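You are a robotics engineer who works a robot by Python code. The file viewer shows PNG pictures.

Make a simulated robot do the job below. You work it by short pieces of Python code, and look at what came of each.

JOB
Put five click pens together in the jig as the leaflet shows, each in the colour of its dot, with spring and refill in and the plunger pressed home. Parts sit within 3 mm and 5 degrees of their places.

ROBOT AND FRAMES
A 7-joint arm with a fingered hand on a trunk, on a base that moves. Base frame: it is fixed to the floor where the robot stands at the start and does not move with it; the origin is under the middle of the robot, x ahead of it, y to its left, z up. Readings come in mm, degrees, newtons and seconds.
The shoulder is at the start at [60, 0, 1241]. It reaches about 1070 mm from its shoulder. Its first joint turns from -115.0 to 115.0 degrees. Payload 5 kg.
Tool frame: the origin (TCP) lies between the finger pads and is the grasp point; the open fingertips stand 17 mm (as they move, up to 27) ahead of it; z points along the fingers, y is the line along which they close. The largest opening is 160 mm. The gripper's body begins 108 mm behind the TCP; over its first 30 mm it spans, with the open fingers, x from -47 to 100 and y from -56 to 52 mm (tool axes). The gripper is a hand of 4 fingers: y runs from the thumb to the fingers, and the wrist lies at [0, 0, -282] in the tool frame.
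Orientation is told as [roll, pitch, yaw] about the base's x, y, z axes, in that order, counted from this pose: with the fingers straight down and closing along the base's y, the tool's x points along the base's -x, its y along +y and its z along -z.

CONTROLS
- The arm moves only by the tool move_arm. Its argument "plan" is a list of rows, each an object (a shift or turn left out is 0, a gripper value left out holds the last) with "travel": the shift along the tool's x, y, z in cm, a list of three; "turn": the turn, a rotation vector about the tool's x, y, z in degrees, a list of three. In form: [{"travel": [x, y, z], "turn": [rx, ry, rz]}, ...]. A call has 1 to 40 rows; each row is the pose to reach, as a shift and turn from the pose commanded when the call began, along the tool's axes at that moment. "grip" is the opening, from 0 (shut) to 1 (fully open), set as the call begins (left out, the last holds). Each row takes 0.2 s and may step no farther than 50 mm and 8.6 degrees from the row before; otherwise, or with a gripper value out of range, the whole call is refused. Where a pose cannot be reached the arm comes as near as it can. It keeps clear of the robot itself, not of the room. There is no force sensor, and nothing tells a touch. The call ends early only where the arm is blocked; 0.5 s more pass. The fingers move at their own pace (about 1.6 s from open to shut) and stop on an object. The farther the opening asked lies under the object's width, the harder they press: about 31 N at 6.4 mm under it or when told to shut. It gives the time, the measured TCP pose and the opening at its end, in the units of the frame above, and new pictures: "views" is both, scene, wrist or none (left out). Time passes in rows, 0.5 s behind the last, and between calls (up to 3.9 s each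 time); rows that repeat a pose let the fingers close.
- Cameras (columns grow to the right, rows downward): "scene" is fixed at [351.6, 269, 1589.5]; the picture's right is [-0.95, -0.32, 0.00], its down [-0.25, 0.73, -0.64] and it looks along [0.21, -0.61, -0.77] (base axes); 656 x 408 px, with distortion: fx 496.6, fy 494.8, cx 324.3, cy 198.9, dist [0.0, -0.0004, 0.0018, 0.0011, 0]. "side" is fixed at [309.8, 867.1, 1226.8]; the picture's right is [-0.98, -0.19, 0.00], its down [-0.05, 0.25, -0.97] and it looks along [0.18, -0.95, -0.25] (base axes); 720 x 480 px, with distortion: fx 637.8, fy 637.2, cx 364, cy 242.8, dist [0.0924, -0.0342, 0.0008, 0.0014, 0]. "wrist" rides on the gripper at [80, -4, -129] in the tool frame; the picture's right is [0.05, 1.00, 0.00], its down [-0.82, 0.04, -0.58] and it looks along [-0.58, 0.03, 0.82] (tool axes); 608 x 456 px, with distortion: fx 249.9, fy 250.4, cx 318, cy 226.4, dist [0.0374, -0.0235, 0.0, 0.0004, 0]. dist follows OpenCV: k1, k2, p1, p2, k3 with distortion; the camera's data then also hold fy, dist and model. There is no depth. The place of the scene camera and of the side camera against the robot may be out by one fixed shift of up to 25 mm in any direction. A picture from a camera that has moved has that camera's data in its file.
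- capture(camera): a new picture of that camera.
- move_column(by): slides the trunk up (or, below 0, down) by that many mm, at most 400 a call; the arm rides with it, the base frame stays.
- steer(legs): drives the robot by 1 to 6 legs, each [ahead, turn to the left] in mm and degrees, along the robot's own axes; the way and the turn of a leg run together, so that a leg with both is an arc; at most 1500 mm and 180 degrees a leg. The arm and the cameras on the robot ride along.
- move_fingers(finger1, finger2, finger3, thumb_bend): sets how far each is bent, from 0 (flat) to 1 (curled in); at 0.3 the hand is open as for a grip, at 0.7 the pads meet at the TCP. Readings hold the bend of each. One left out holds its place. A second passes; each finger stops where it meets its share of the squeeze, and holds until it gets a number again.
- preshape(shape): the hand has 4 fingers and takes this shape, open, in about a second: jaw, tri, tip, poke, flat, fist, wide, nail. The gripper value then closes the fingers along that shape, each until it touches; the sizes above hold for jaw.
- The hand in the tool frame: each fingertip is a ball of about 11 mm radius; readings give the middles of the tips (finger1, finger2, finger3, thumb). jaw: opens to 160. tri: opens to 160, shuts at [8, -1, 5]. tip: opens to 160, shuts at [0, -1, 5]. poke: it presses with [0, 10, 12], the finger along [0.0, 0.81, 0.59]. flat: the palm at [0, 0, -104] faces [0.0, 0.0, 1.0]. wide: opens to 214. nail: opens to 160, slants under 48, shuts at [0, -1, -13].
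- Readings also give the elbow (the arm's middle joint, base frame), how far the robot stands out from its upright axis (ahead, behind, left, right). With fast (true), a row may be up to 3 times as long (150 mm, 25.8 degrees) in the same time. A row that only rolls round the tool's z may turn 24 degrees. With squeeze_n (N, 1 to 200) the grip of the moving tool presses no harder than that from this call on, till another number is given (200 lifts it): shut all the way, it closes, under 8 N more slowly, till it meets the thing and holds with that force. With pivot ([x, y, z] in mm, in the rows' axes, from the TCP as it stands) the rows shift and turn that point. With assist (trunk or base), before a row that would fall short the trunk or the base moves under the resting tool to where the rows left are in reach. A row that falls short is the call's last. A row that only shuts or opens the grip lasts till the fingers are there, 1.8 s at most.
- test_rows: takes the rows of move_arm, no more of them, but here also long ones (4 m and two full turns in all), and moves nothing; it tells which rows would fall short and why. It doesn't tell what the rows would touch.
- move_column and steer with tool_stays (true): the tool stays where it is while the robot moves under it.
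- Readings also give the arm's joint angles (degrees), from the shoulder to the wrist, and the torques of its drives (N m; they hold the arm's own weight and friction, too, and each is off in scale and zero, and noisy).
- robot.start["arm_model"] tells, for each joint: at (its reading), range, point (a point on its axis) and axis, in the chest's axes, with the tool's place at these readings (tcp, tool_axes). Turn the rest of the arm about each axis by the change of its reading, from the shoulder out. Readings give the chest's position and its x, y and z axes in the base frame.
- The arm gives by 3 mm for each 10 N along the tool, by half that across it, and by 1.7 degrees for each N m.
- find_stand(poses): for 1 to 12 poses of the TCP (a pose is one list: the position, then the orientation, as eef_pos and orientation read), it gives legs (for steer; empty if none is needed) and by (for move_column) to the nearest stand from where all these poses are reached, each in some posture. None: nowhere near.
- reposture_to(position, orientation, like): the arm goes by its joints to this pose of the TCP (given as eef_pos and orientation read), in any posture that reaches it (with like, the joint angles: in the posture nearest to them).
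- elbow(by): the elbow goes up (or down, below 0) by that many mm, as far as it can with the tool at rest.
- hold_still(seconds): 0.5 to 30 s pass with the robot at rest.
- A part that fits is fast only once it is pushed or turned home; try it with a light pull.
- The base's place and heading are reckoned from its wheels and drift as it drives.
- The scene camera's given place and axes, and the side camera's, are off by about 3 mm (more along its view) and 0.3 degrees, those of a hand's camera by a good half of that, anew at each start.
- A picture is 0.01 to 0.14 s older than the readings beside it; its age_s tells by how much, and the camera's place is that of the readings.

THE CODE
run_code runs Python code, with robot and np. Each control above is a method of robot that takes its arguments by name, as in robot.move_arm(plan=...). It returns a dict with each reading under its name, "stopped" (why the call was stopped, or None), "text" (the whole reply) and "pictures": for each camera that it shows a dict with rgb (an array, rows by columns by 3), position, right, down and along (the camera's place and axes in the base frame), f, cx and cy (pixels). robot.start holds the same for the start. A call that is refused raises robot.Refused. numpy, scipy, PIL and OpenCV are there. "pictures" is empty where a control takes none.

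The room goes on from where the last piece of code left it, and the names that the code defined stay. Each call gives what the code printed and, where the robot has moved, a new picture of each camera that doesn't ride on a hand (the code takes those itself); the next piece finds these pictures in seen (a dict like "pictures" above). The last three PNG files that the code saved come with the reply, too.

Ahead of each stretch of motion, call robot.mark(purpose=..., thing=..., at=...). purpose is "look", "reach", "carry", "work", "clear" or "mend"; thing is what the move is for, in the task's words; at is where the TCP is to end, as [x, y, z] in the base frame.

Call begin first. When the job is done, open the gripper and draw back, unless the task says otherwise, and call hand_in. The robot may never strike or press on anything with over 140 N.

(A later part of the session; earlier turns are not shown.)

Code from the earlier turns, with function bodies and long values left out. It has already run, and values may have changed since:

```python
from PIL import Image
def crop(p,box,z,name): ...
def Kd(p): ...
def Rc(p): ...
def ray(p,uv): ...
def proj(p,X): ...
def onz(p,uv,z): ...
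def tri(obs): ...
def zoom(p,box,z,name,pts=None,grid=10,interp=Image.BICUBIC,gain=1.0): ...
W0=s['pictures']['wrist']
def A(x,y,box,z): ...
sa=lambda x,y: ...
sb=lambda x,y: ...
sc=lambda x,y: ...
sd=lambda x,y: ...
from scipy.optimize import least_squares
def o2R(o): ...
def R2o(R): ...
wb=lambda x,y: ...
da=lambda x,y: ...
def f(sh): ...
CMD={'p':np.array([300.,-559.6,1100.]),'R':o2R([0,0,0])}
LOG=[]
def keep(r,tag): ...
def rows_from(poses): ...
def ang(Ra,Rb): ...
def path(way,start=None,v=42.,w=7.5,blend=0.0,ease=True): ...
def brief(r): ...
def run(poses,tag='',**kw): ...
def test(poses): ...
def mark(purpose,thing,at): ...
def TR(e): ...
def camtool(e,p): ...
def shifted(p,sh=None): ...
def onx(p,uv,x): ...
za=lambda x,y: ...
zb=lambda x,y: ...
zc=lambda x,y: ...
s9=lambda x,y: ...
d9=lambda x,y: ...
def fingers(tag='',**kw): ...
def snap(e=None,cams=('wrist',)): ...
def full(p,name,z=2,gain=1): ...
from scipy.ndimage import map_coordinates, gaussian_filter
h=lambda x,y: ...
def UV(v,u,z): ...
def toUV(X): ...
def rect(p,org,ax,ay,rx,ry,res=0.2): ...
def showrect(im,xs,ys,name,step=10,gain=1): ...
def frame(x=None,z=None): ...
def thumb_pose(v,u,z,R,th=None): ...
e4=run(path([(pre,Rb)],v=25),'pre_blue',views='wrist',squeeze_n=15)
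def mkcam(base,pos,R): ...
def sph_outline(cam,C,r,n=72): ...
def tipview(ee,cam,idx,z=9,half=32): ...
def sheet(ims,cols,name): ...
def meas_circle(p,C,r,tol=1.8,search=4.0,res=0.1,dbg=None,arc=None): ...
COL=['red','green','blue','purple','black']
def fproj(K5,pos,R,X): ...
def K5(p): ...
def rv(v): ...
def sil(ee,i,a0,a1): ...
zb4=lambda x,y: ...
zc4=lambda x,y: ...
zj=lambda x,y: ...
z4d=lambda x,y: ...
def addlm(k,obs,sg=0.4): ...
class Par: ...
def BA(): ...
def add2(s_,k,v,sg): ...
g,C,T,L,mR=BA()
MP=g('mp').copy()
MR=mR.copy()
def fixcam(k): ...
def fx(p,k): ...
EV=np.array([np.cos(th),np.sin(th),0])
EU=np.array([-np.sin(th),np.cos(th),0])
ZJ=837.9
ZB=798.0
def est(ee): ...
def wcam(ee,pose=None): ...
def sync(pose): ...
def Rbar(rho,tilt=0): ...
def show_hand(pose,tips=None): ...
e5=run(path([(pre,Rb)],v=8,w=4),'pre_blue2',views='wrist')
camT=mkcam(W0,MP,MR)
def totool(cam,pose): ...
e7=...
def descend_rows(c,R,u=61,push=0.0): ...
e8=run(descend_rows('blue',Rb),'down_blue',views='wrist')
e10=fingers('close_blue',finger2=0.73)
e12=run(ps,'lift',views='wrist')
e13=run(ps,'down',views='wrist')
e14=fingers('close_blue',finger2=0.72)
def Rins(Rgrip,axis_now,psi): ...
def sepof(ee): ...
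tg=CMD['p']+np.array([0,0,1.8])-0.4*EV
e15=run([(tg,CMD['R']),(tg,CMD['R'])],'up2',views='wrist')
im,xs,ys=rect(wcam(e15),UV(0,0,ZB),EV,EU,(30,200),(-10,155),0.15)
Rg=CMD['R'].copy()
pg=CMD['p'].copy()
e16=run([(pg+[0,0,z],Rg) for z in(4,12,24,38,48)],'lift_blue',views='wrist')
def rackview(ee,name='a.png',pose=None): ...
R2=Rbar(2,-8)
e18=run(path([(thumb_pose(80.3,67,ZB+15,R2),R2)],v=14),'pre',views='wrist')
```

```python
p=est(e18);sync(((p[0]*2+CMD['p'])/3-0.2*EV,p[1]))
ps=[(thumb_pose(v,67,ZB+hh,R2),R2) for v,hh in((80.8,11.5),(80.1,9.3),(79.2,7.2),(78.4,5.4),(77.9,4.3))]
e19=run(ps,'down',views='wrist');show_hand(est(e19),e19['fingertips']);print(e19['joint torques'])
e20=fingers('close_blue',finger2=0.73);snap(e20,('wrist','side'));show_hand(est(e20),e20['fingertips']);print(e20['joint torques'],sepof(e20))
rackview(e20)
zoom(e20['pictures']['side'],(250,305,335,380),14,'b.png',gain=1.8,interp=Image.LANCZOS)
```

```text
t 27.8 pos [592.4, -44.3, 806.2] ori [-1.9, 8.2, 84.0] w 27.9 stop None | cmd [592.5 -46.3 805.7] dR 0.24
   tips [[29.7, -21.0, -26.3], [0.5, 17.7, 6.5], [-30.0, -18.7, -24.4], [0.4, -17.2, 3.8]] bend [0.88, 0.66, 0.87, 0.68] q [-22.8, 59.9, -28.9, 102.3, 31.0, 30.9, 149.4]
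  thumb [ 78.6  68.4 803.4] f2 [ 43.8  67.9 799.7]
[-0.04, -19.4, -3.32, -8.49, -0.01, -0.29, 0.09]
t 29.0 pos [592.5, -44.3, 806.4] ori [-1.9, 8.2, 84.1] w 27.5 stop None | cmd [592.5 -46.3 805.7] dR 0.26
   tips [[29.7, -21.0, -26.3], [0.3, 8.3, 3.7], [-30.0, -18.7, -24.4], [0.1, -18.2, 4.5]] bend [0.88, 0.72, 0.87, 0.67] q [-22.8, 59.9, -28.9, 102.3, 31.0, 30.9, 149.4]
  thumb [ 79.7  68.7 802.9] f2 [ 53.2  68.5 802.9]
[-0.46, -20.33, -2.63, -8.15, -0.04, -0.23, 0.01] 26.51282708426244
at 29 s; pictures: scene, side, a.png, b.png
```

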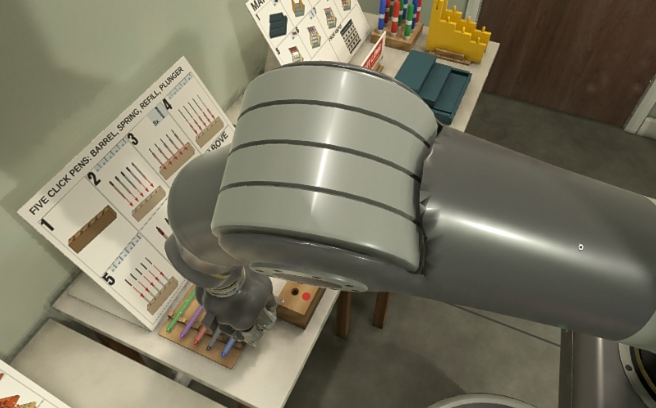

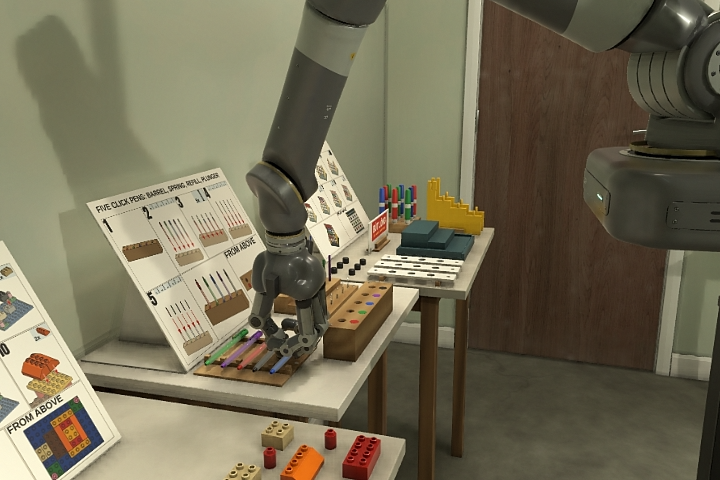

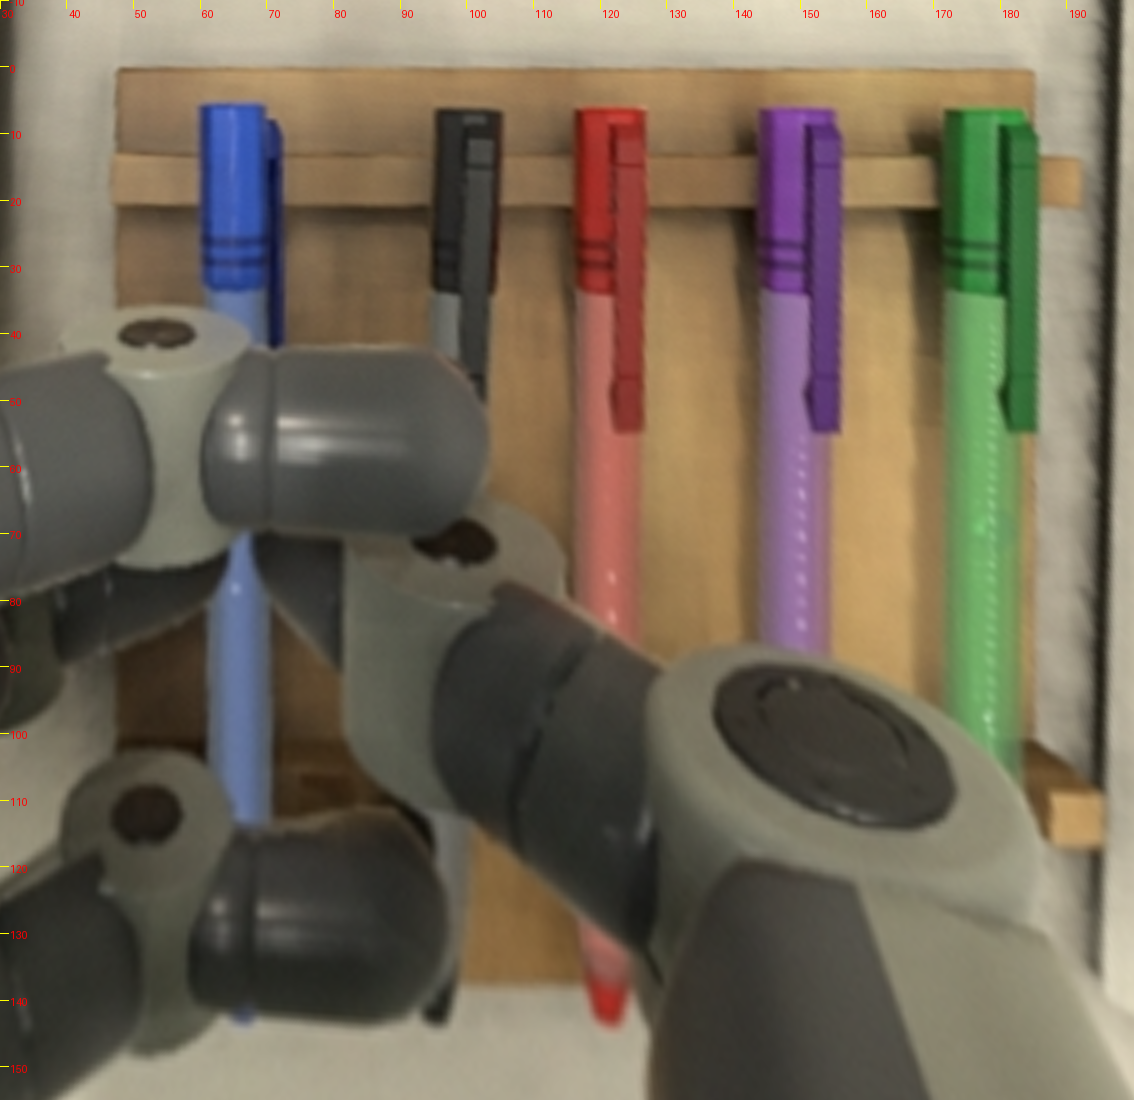

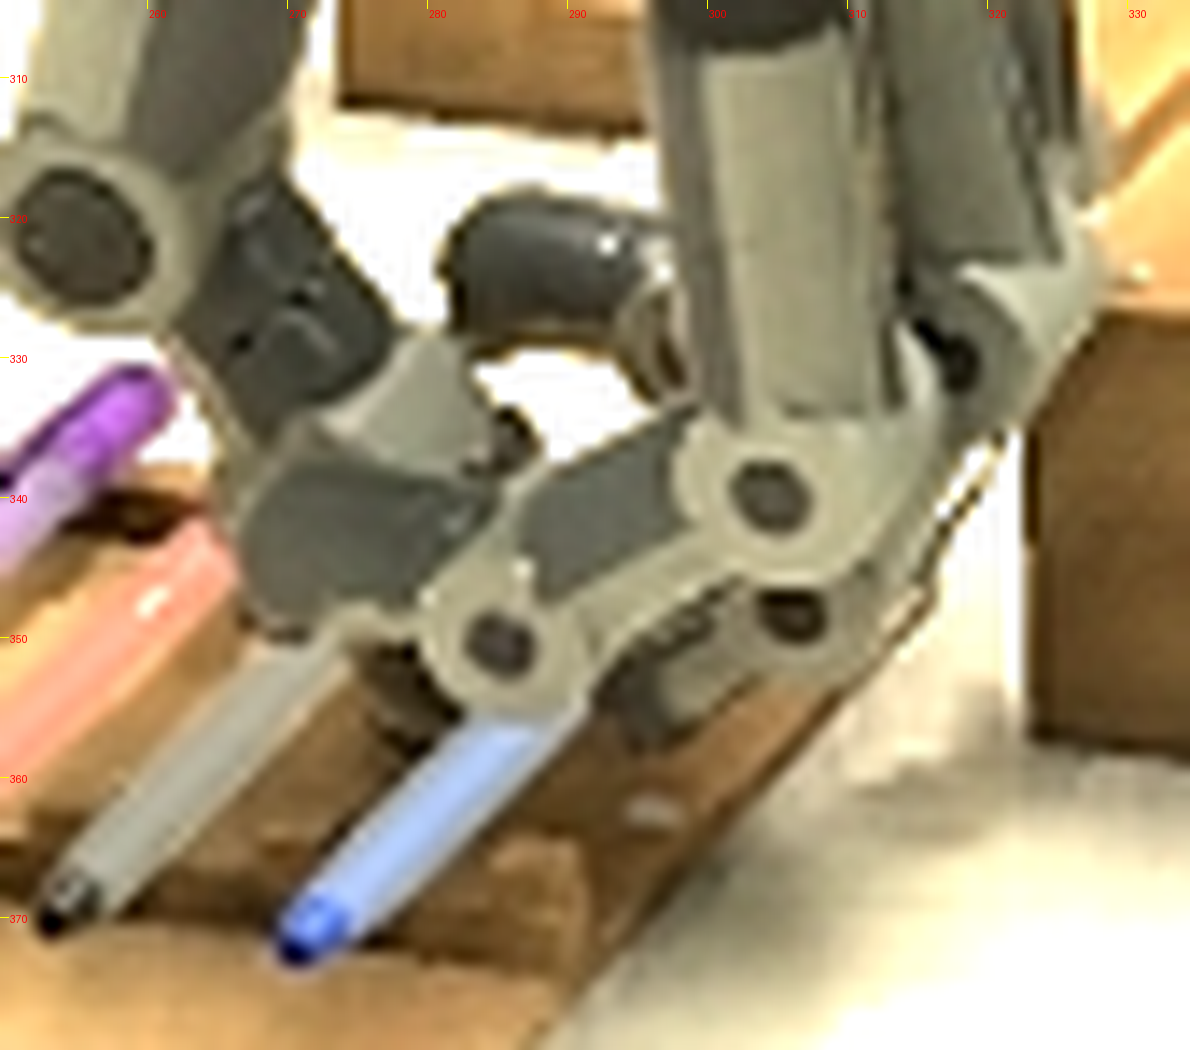

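```python
Rg=CMD['R'].copy();pg=CMD['p'].copy()
mark('carry','blue barrel',UV(0,-92,ZJ+55))
e21=run([(pg+[0,0,z],Rg) for z in(3,8,14,19)],'lift_blue',views='wrist');print(sepof(e21))
snap(e21,('side','scene'))
full(e21['pictures']['wrist'],'a.png')
zoom(e21['pictures']['side'],(240,280,345,380),11,'b.png',gain=1.5,interp=Image.LANCZOS)
```

```text
t 30.3 pos [591.5, -45.7, 824.3] ori [-1.9, 8.1, 84.1] w 27.5 stop None | cmd [592.5 -46.3 824.7] dR 0.20
   tips [[29.7, -21.0, -26.3], [-0.2, 4.8, 1.3], [-30.0, -18.7, -24.4], [0.4, -17.2, 3.8]] bend [0.88, 0.73, 0.87, 0.68] q [-23.8, 57.7, -30.3, 103.5, 29.9, 32.5, 149.2]
22.149717831159837
at 30 s; pictures: scene, side, a.png, b.png
```

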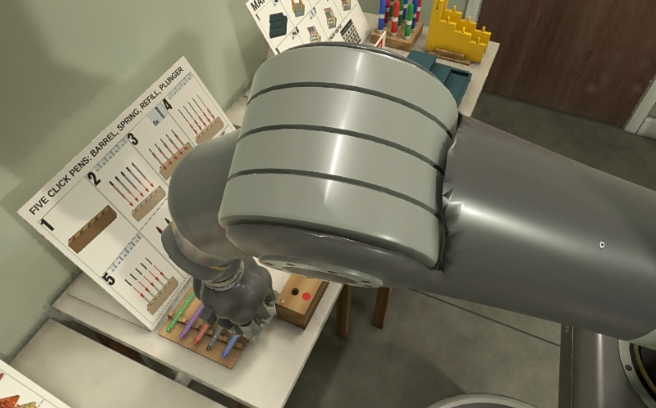

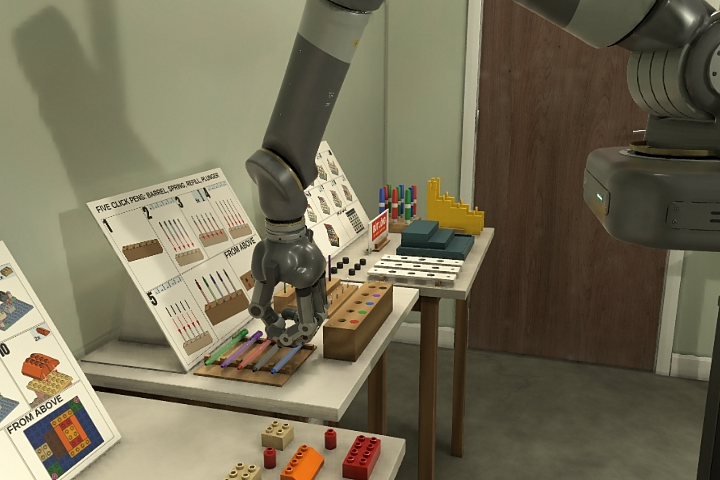

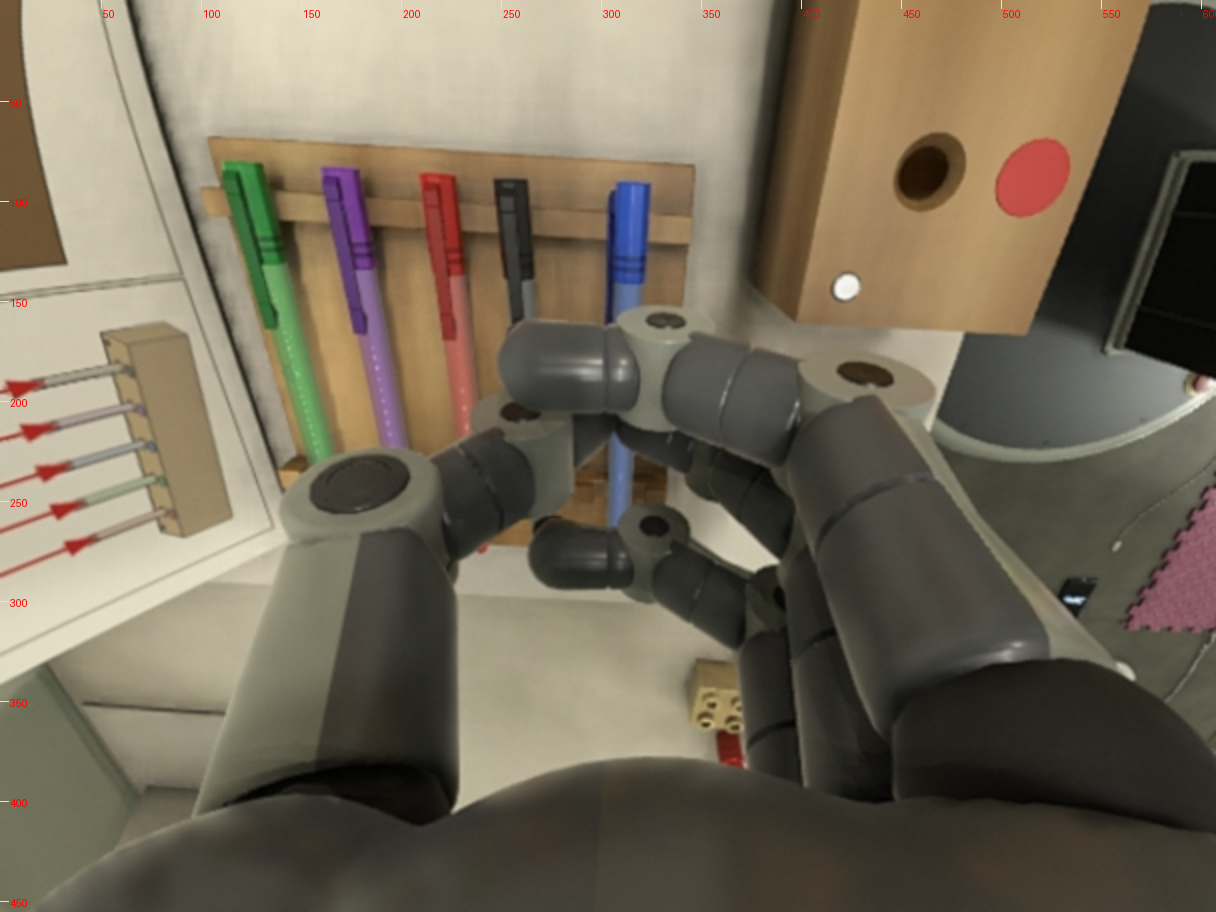

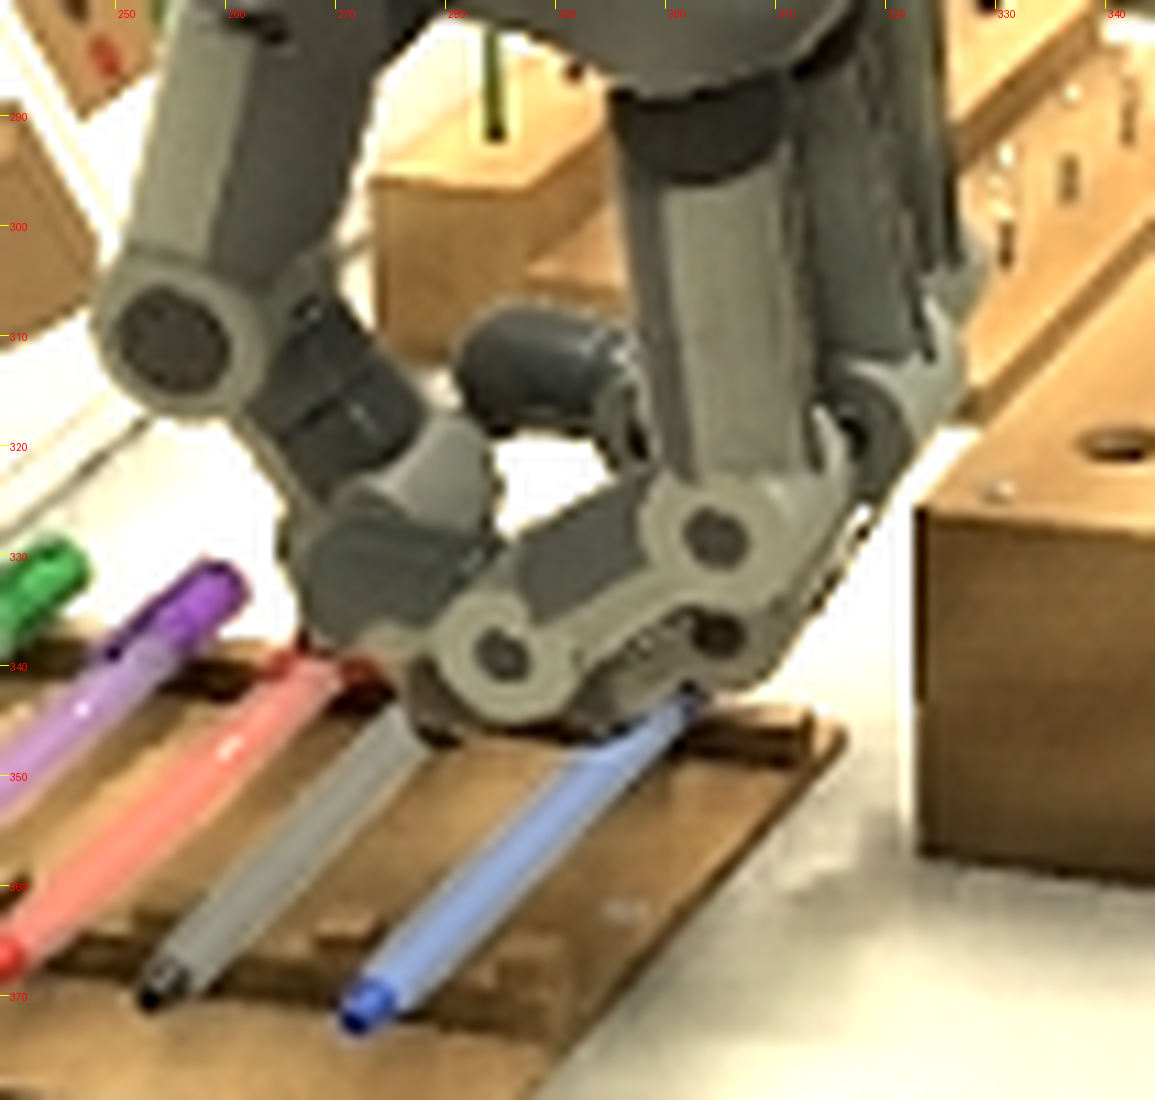

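```python
ims=[]
for ee in(e19,e20,e21):
    im,xs,ys=rect(wcam(ee),UV(0,0,ZB),EV,EU,(40,130),(-5,150),0.18);ims.append(showrect(im,xs,ys,None,gain=1.2))
sheet(ims,3,'a.png')
ims=[]
for ee in(e19,e20,e21):
    zoom(ee['pictures']['wrist'],(270,185,360,275),6,'t.png',gain=2,pts=proj(camT,ee['fingertips']));ims.append(Image.open('t.png').copy())
sheet(ims,3,'b.png')
for ee in(e13,e14,e15,e16,e18,e19,e20,e21):print(ee['tag'],ee['time'],ee['joint torques'],np.round(toUV(est(ee)[0]),1),np.round(toUV(ee['cmd'][0]),1))
```

```text
down 21.5 [-0.04, -20.26, -2.3, -7.73, 0.05, -0.38, 0.03] [ 61.7  68.2 805.9] [ 61.1  67.6 806.3]
close_blue 22.4 [1.44, -20.88, -3.41, -10.48, 0.05, -0.91, -0.1] [ 60.8  68.9 805.9] [ 61.1  67.6 806.3]
up2 22.9 [0.16, -19.32, -2.37, -9.21, 0.1, -0.19, -0.04] [ 61.8  68.  808.4] [ 60.7  67.6 808.1]
lift_blue 24.4 [0.15, -19.19, -2.47, -8.39, 0.03, -0.24, -0.07] [ 61.5  67.7 854.7] [ 60.7  67.6 856.1]
pre 26.5 [1.52, -20.87, -3.28, -8.97, -0.06, -0.14, -0.17] [ 64.3  66.8 814.7] [ 63.1  67.6 816.4]
down 27.8 [-0.04, -19.4, -3.32, -8.49, -0.01, -0.29, 0.09] [ 61.3  69.3 806.6] [ 60.7  67.6 805.7]
close_blue 29.0 [-0.46, -20.33, -2.63, -8.15, -0.04, -0.23, 0.01] [ 61.4  69.4 806.8] [ 60.7  67.6 805.7]
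lift_blue 30.3 [0.36, -20.27, -2.5, -7.72, -0.05, -0.19, 0.01] [ 60.2  68.3 824.3] [ 60.7  67.6 824.7]
at 30 s; pictures: a.png, t.png, b.png
```

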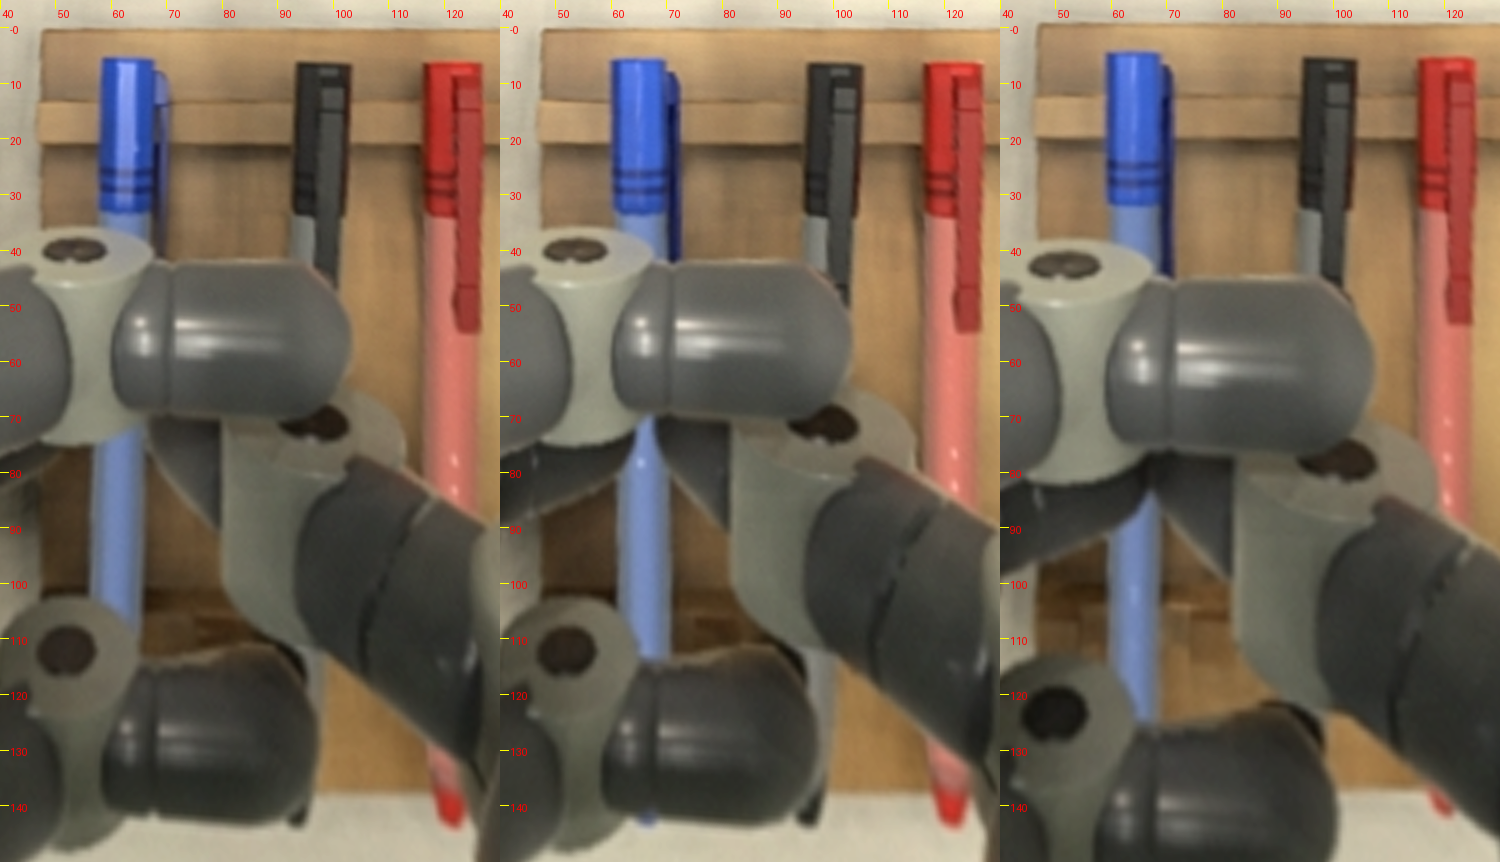

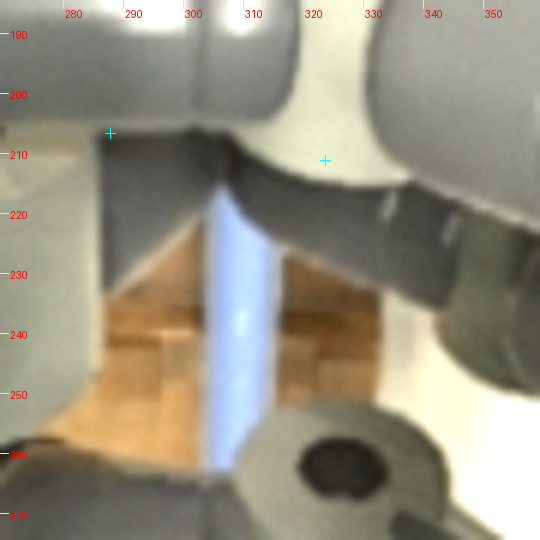

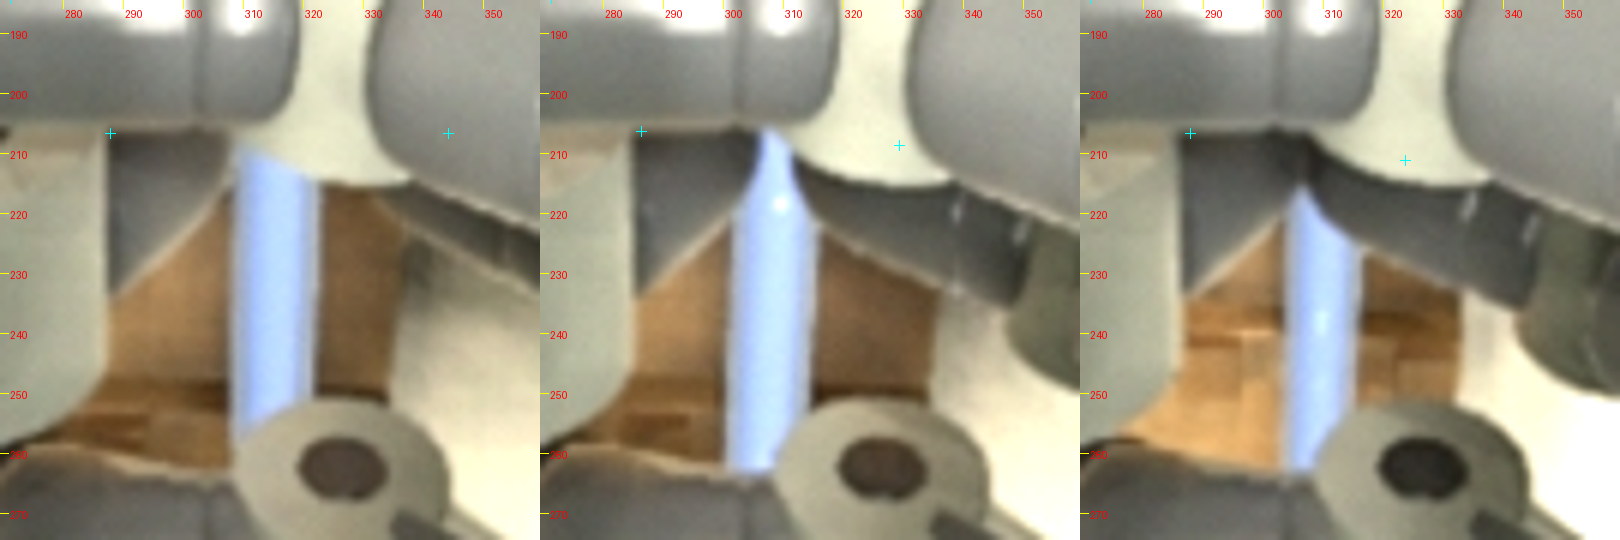

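```python
LM3={k:np.array(v) for k,v in L.items()}
def inview(cam,X,m=12):
    d=(np.array(X)-cam['position'])@np.array(cam['along'])
    if d<25:return False
    Xc=Rc(cam)@(np.array(X)-cam['position'])
    if np.hypot(Xc[0],Xc[1])/Xc[2]>1.7:return False
    u,v=proj(cam,X);return m<u<cam['rgb'].shape[1]-m and m<v<cam['rgb'].shape[0]-m
def meas_corner(p,C,sv,su,L_=9,search=2.5,res=0.1):
    """corner of a level face that extends to sv*EV and su*EU from C"""
    Rm=L_+search+2
    im,xs,ys=rect(p,np.array(C,float),EV,EU,(-Rm,Rm),(-Rm,Rm),res);f=gaussian_filter(im.astype(float),(2.5,2.5,0))
    a=f[(ys*su>3)&(ys*su<L_)].mean(0);ga=np.linalg.norm(np.gradient(a,axis=0),axis=1)*(np.abs(xs)<search)
    b=f[:,(xs*sv>3)&(xs*sv<L_)].mean(1);gb=np.linalg.norm(np.gradient(b,axis=0),axis=1)*(np.abs(ys)<search)
    return np.array(C)+xs[ga.argmax()]*EV+ys[gb.argmax()]*EU,min(ga.max(),gb.max())
CIRC={'jig_screw':2.9};CIRC.update({'d_'+c:7.5 for c in COL});CIRC.update({'h_'+c:7.4 for c in COL})
CORN={'rack_c3':(1,1),'rack_c4':(-1,1)}
def observe(cam,names=None,dbg=None):
    out={}
    for k,r_ in CIRC.items():
        if names and k not in names:continue
        if not all(inview(cam,LM3[k]+(r_+1)*d,2) for d in(EV,-EV,EU,-EU)):continue
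        try:Cc,rr,rms,ok=meas_circle(cam,LM3[k],r_,tol=0.9,search=2,dbg=dbg)
        except Exception:continue
        if abs(rr-r_)<0.35 and rms<0.1 and ok>0.85:out[k]=proj(cam,Cc)
    for k,(a,b) in CORN.items():
        if names and k not in names:continue
        if inview(cam,LM3[k]):
            Cc,q=meas_corner(cam,LM3[k],a,b)
            if q>2:out[k]=proj(cam,Cc)
    return out
def locate(ee,names=None,extra=None,verbose=True):
    t0_,R0_=est(ee);cam=wcam(ee,(t0_,R0_));ob=observe(cam,names)
    pts=[(LM3[k],uv,0.25 if k in CIRC else 0.5) for k,uv in ob.items()]+(extra or [])
    def f(x):
        R=rv(x[3:])@R0_;t=t0_+x[:3]
        return np.concatenate([x[:3]/0.55,x[3:]/0.08]+[(fproj(K5(W0),t+R@MP,MR@R.T,X)[0]-uv)/sg for X,uv,sg in pts])
    sol=least_squares(f,np.zeros(6),loss='soft_l1');x=sol.x
    ee['pose']=(t0_+x[:3],rv(x[3:])@R0_);ee['obs']=ob
    if verbose:print('  fix',np.round([x[:3]@EV,x[:3]@EU,x[2]],2),np.round(x[3:],2),list(ob),'res',np.round(np.abs(sol.fun[6:]).max() if pts else 0,1),'vs cmd',np.round(toUV(ee['pose'][0])-toUV(ee['cmd'][0]),1))
    return ee['pose']
for ee in(e4,e5,e7,e8,e10,e12,e13,e14,e15,e16,e18,e19,e20,e21):
    print(ee['tag']);show_hand(locate(ee),ee['fingertips'])
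```

```text
pre_blue
  fix [-0.69 -0.3  -0.32] [0.04 0.03 0.05] ['d_red', 'h_red', 'rack_c3', 'rack_c4'] res 2.7 vs cmd [ 1.4 -1.9 -0.1]
  thumb [ 81.5  56.7 828.4] f2 [ 42.   56.2 821.3]
pre_blue2
  fix [-0.   -1.   -0.35] [0.03 0.07 0.05] ['jig_screw', 'd_red', 'h_red', 'rack_c3', 'rack_c4'] res 2.8 vs cmd [-0.1  0.2 -0.6]
  thumb [ 76.2  61.5 814.5] f2 [ 39.4  60.3 804.7]
settle
  fix [-0.01 -1.13 -0.34] [0.03 0.07 0.07] ['jig_screw', 'd_red', 'h_red', 'rack_c3', 'rack_c4'] res 3.0 vs cmd [-0.2  0.1 -0.9]
  thumb [ 76.8  60.8 811.8] f2 [ 39.4  60.1 804.4]
down_blue
  fix [-0.39 -0.69  0.05] [ 0.    0.04 -0.01] ['d_red', 'h_red', 'rack_c3', 'rack_c4'] res 2.9 vs cmd [ 2.1 -0.9  2.2]
  thumb [ 79.6  59.8 807.3] f2 [ 42.2  59.  800.1]
close_blue
  fix [-0.05  0.62 -0.13] [0.02 0.05 0.02] ['d_red', 'h_red', 'rack_c3', 'rack_c4'] res 3.8 vs cmd [ 0.3 -1.   3.8]
  thumb [ 80.6  59.6 810.6] f2 [ 59.4  59.9 807.4]
lift
  fix [ 0.78 -0.44 -0.09] [0.02 0.05 0.05] ['jig_screw', 'd_red', 'h_red', 'rack_c3', 'rack_c4'] res 3.1 vs cmd [-1.3 -2.1  0.4]
  thumb [ 79.6  64.6 814.2] f2 [ 41.   65.2 807.4]
down
  fix [ 0.06 -0.19 -0.21] [ 0.01  0.06 -0.01] ['jig_screw', 'd_red', 'h_red', 'rack_c3', 'rack_c4'] res 2.9 vs cmd [ 0.6  0.5 -0.5]
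  thumb [ 79.2  67.1 803.8] f2 [ 40.6  67.8 797. ]
close_blue
  fix [-0.61 -0.95 -0.12] [0.01 0.08 0.  ] ['jig_screw', 'd_red', 'h_red', 'rack_c3', 'rack_c4'] res 2.7 vs cmd [-0.9  0.4 -0.5]
  thumb [ 77.7  67.  803.8] f2 [ 42.5  66.9 796.9]
up2
  fix [-0.07 -0.45 -0.44] [0.02 0.06 0.01] ['jig_screw', 'd_red', 'h_red', 'rack_c3', 'rack_c4'] res 2.8 vs cmd [ 1.  -0.  -0.1]
  thumb [ 79.2  66.6 806.1] f2 [ 48.8  66.9 801.5]
lift_blue
  fix [-0.15 -0.14 -0.29] [ 0.01  0.03 -0.  ] ['jig_screw', 'd_red', 'h_red', 'rack_c3', 'rack_c4'] res 2.2 vs cmd [ 0.6  0.  -1.6]
  thumb [ 78.8  66.7 852.6] f2 [ 49.5  66.3 848.6]
pre
  fix [-0.75  0.06  0.46] [-0.    0.07 -0.02] ['jig_screw', 'd_red', 'h_red', 'rack_c3', 'rack_c4'] res 3.3 vs cmd [ 0.5 -0.7 -1.2]
  thumb [ 80.9  66.  812.1] f2 [ 46.1  65.4 808.2]
down
  fix [-0.25 -1.25 -0.37] [0.03 0.08 0.04] ['jig_screw', 'd_red', 'h_red', 'rack_c3', 'rack_c4'] res 2.9 vs cmd [0.4 0.5 0.6]
  thumb [ 78.4  67.2 803. ] f2 [ 43.6  66.7 799.4]
close_blue
  fix [-0.27 -1.2  -0.42] [0.02 0.08 0.01] ['jig_screw', 'd_red', 'h_red', 'rack_c3', 'rack_c4'] res 2.7 vs cmd [0.5 0.6 0.7]
  thumb [ 79.5  67.5 802.5] f2 [ 52.9  67.3 802.5]
lift_blue
  fix [ 0.25 -0.28  0.46] [-0.    0.06  0.02] ['jig_screw', 'd_red', 'h_red', 'rack_c3', 'rack_c4'] res 3.3 vs cmd [-0.2  0.4  0.1]
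  thumb [ 77.8  67.1 821.6] f2 [ 55.7  68.  823.3]
at 30 s; pictures: none, as the robot has not moved
```

```python
LM3['rack_c3']=LM3['rack_c3']+0.9*EU;LM3['rack_c4']=LM3['rack_c4']+0.9*EU
R0b=Rbar(-1,-8)
mark('mend','blue barrel',thumb_pose(78.3,67,ZB+1.8,R0b))
e22=fingers('open',finger2=0.637,thumb_bend=0.70)
TH=np.array([0,-13.1,4.0])
sync(e21['pose'])
e23=run(path([(thumb_pose(81.3,67,ZB+14,R0b),R0b)],v=7,w=2),'pre',views='wrist',squeeze_n=5);show_hand(locate(e23),e23['fingertips'])
rackview(e23);
```

```text
t 31.5 pos [591.5, -45.7, 824.3] ori [-1.9, 8.2, 84.1] w 27.8 stop None | cmd [592.5 -46.3 824.7] dR 0.26
   tips [[29.7, -21.0, -26.3], [0.5, 23.2, 5.9], [-30.0, -18.7, -24.4], [0.5, -13.2, 4.2]] bend [0.88, 0.64, 0.87, 0.7] q [-23.8, 57.7, -30.3, 103.4, 29.9, 32.5, 149.2]
t 32.4 pos [599.9, -46.1, 815.8] ori [0.9, 7.8, 84.1] w 27.8 stop None | cmd [600.1 -47.1 816.2] dR 0.36
   tips [[29.7, -21.0, -26.3], [0.1, 24.6, 6.0], [-30.0, -18.7, -24.4], [0.5, -13.2, 4.2]] bend [0.88, 0.63, 0.87, 0.7] q [-23.2, 60.7, -31.0, 98.9, 27.4, 38.0, 149.4]
  fix [-0.69 -0.55 -0.05] [0.05 0.11 0.11] ['jig_screw', 'd_red', 'h_red', 'rack_c3', 'rack_c4'] res 3.1 vs cmd [-0.6 -0.1 -0.3]
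  thumb [ 80.8  66.4 811.6] f2 [ 43.   66.6 810.4]
at 32 s; pictures: scene, side, a.png
```

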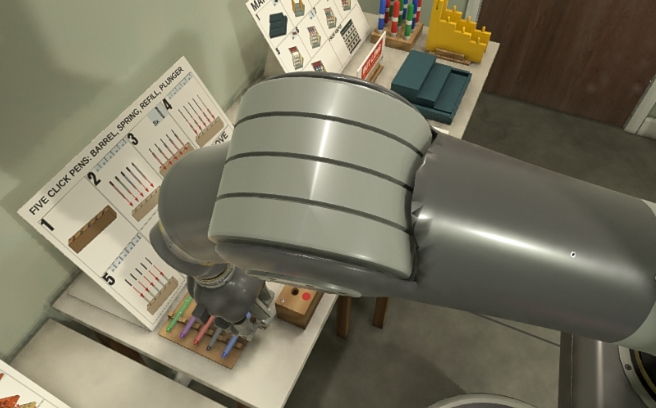

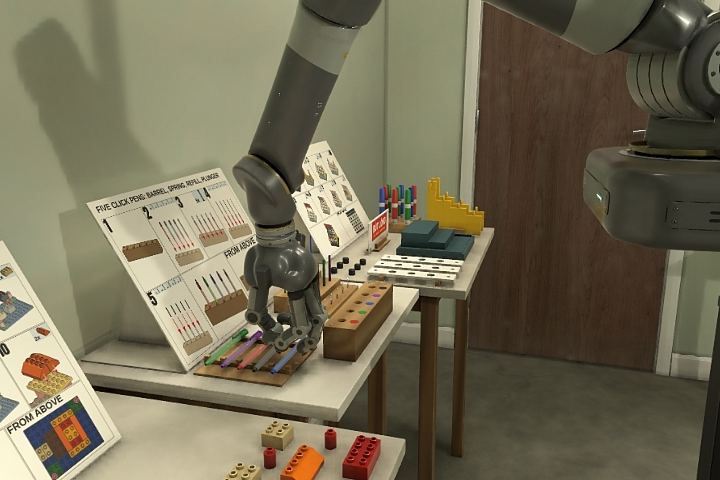

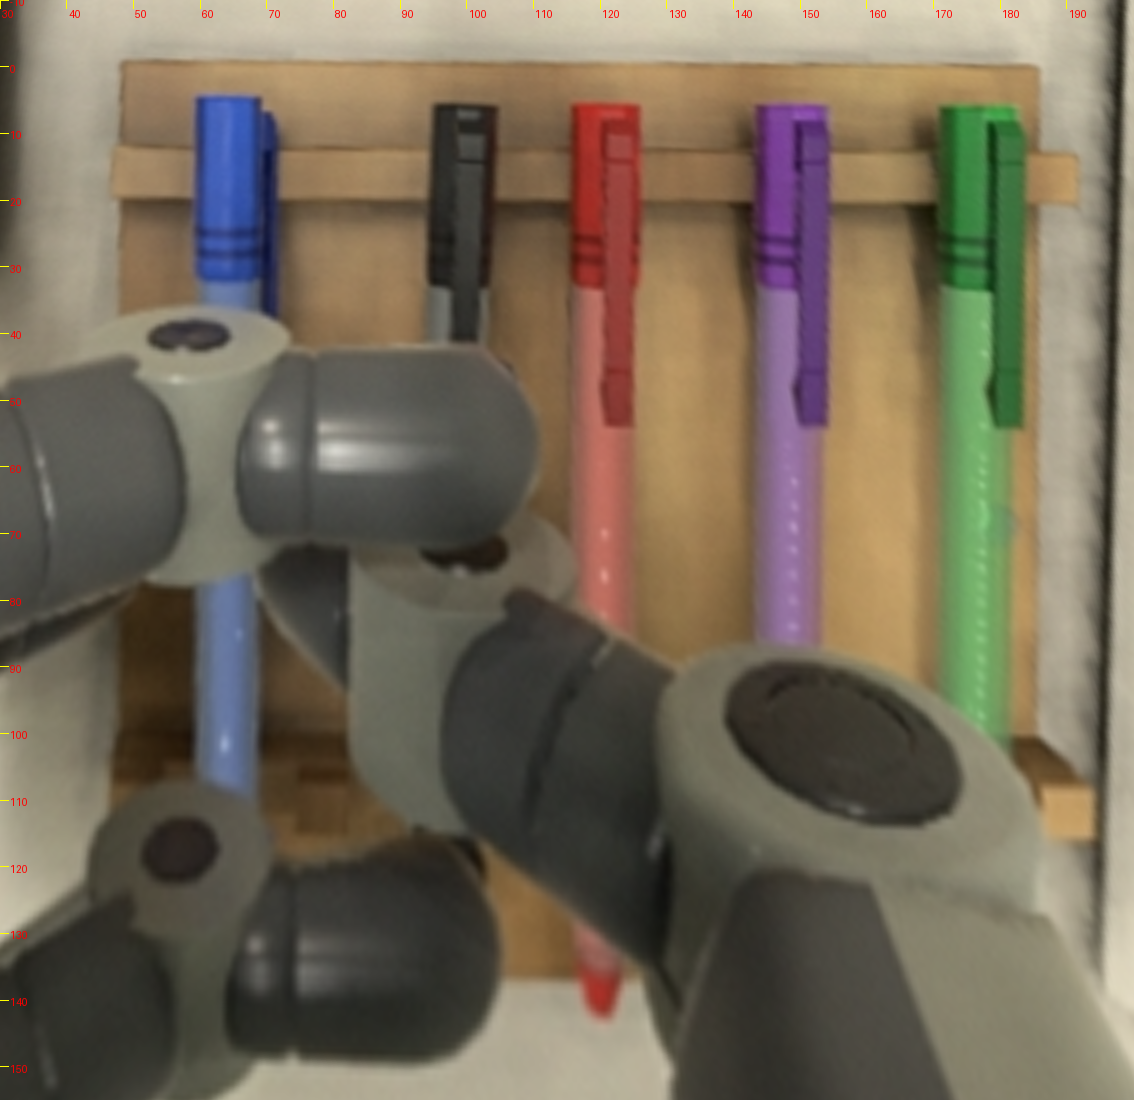

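```python
sync(e23['pose'])
ps=[(thumb_pose(v,67,ZB+hh,R0b),R0b) for v,hh in((80.6,10.5),(79.8,7.5),(78.9,4.8),(78.3,2.8),(78.0,1.6))]
e24=run(ps,'down',views='wrist');show_hand(locate(e24),e24['fingertips']);print(e24['joint torques'])
hh=toUV(e24['pose'][0]+e24['pose'][1]@TH)[2]-ZB;print('h',hh)
if hh<2.6:
    e25=fingers('close_blue',finger2=0.70);snap(e25,('wrist','side'));show_hand(locate(e25),e25['fingertips']);print(e25['joint torques'],sepof(e25))
rackview(LOG[-1]);
```

```text
t 33.7 pos [599.0, -46.1, 805.5] ori [0.8, 7.8, 84.1] w 27.8 stop None | cmd [596.8 -46.7 803.8] dR 0.39
   tips [[29.7, -21.0, -26.3], [0.1, 24.6, 6.0], [-30.0, -18.7, -24.4], [0.5, -13.2, 4.2]] bend [0.88, 0.63, 0.87, 0.7] q [-22.8, 61.8, -30.3, 98.7, 28.5, 36.8, 149.3]
  fix [-0.74  0.21 -0.2 ] [0.06 0.1  0.12] ['jig_screw', 'd_red', 'h_red', 'rack_c3', 'rack_c4'] res 3.2 vs cmd [1.2 0.8 1.2]
  thumb [ 79.3  67.2 800.7] f2 [ 41.5  67.5 799.5]
[-0.33, -19.72, -3.81, -7.96, -0.08, -0.19, -0.03]
h 2.863395931891432
at 34 s; pictures: scene, side, a.png
```

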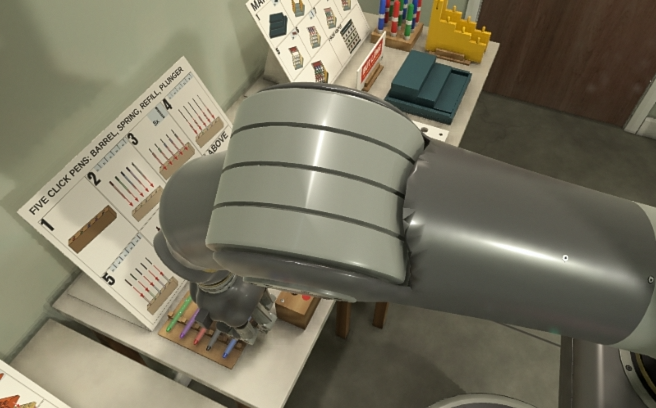

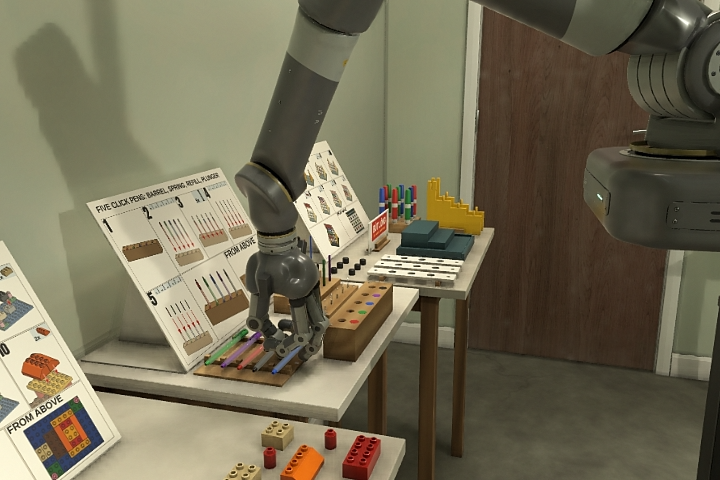

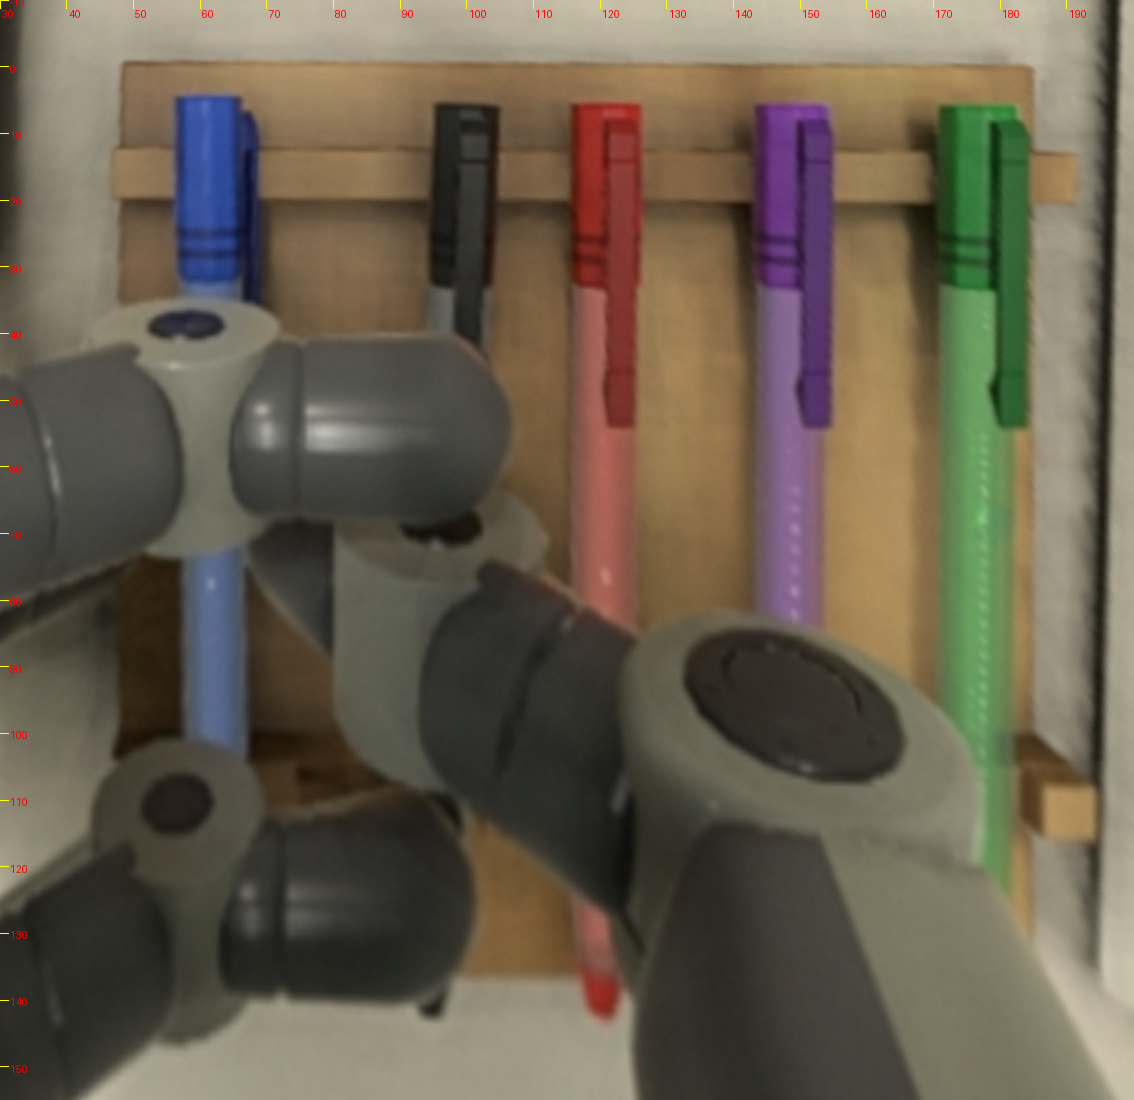

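```python
tg=CMD['p']-np.array([0,0,1.6])-1.0*EV
e25=run([(tg,R0b)],'down2',views='wrist');show_hand(locate(e25),e25['fingertips']);print(e25['joint torques'])
e26=fingers('close_blue',finger2=0.70);snap(e26,('wrist','side'));show_hand(locate(e26),e26['fingertips']);print(e26['joint torques'],sepof(e26))
rackview(e26)
zoom(e26['pictures']['wrist'],(270,185,360,275),8,'b.png',gain=2,pts=proj(camT,e26['fingertips']))
```

```text
t 34.0 pos [599.0, -46.2, 805.6] ori [0.7, 7.9, 84.0] w 28.5 stop None | cmd [595.8 -46.6 802.2] dR 0.47
   tips [[29.7, -21.0, -26.3], [0.1, 24.6, 6.0], [-30.0, -18.7, -24.4], [0.4, -11.7, 3.0]] bend [0.88, 0.63, 0.87, 0.7] q [-22.8, 61.7, -30.2, 98.8, 28.6, 36.5, 149.2]
  fix [-1.21  0.1  -0.57] [0.09 0.07 0.21] ['jig_screw', 'd_red', 'h_red', 'rack_c3', 'rack_c4'] res 3.1 vs cmd [2.2 0.7 2.9]
  thumb [ 77.8  67.4 802. ] f2 [ 41.5  67.4 799.5]
[0.99, -18.15, -2.23, -5.99, -0.05, 0.14, -0.19]
t 35.3 pos [598.9, -46.2, 805.4] ori [0.6, 7.9, 84.0] w 28.1 stop None | cmd [595.8 -46.6 802.2] dR 0.53
   tips [[29.7, -21.0, -26.3], [-0.6, 19.6, 6.3], [-30.0, -18.7, -24.4], [0.2, -12.7, 3.8]] bend [0.88, 0.65, 0.87, 0.7] q [-22.7, 61.6, -30.1, 98.9, 28.8, 36.3, 149.2]
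  fix [-1.15  0.05 -0.57] [0.09 0.07 0.2 ] ['jig_screw', 'd_red', 'h_red', 'rack_c3', 'rack_c4'] res 3.0 vs cmd [2.1 0.6 2.6]
  thumb [ 78.7  67.4 800.9] f2 [ 46.4  67.9 798.7]
[1.06, -18.48, -2.01, -6.54, -0.36, 0.13, -0.1] 32.4064808333148
at 35 s; pictures: scene, side, a.png, b.png
```

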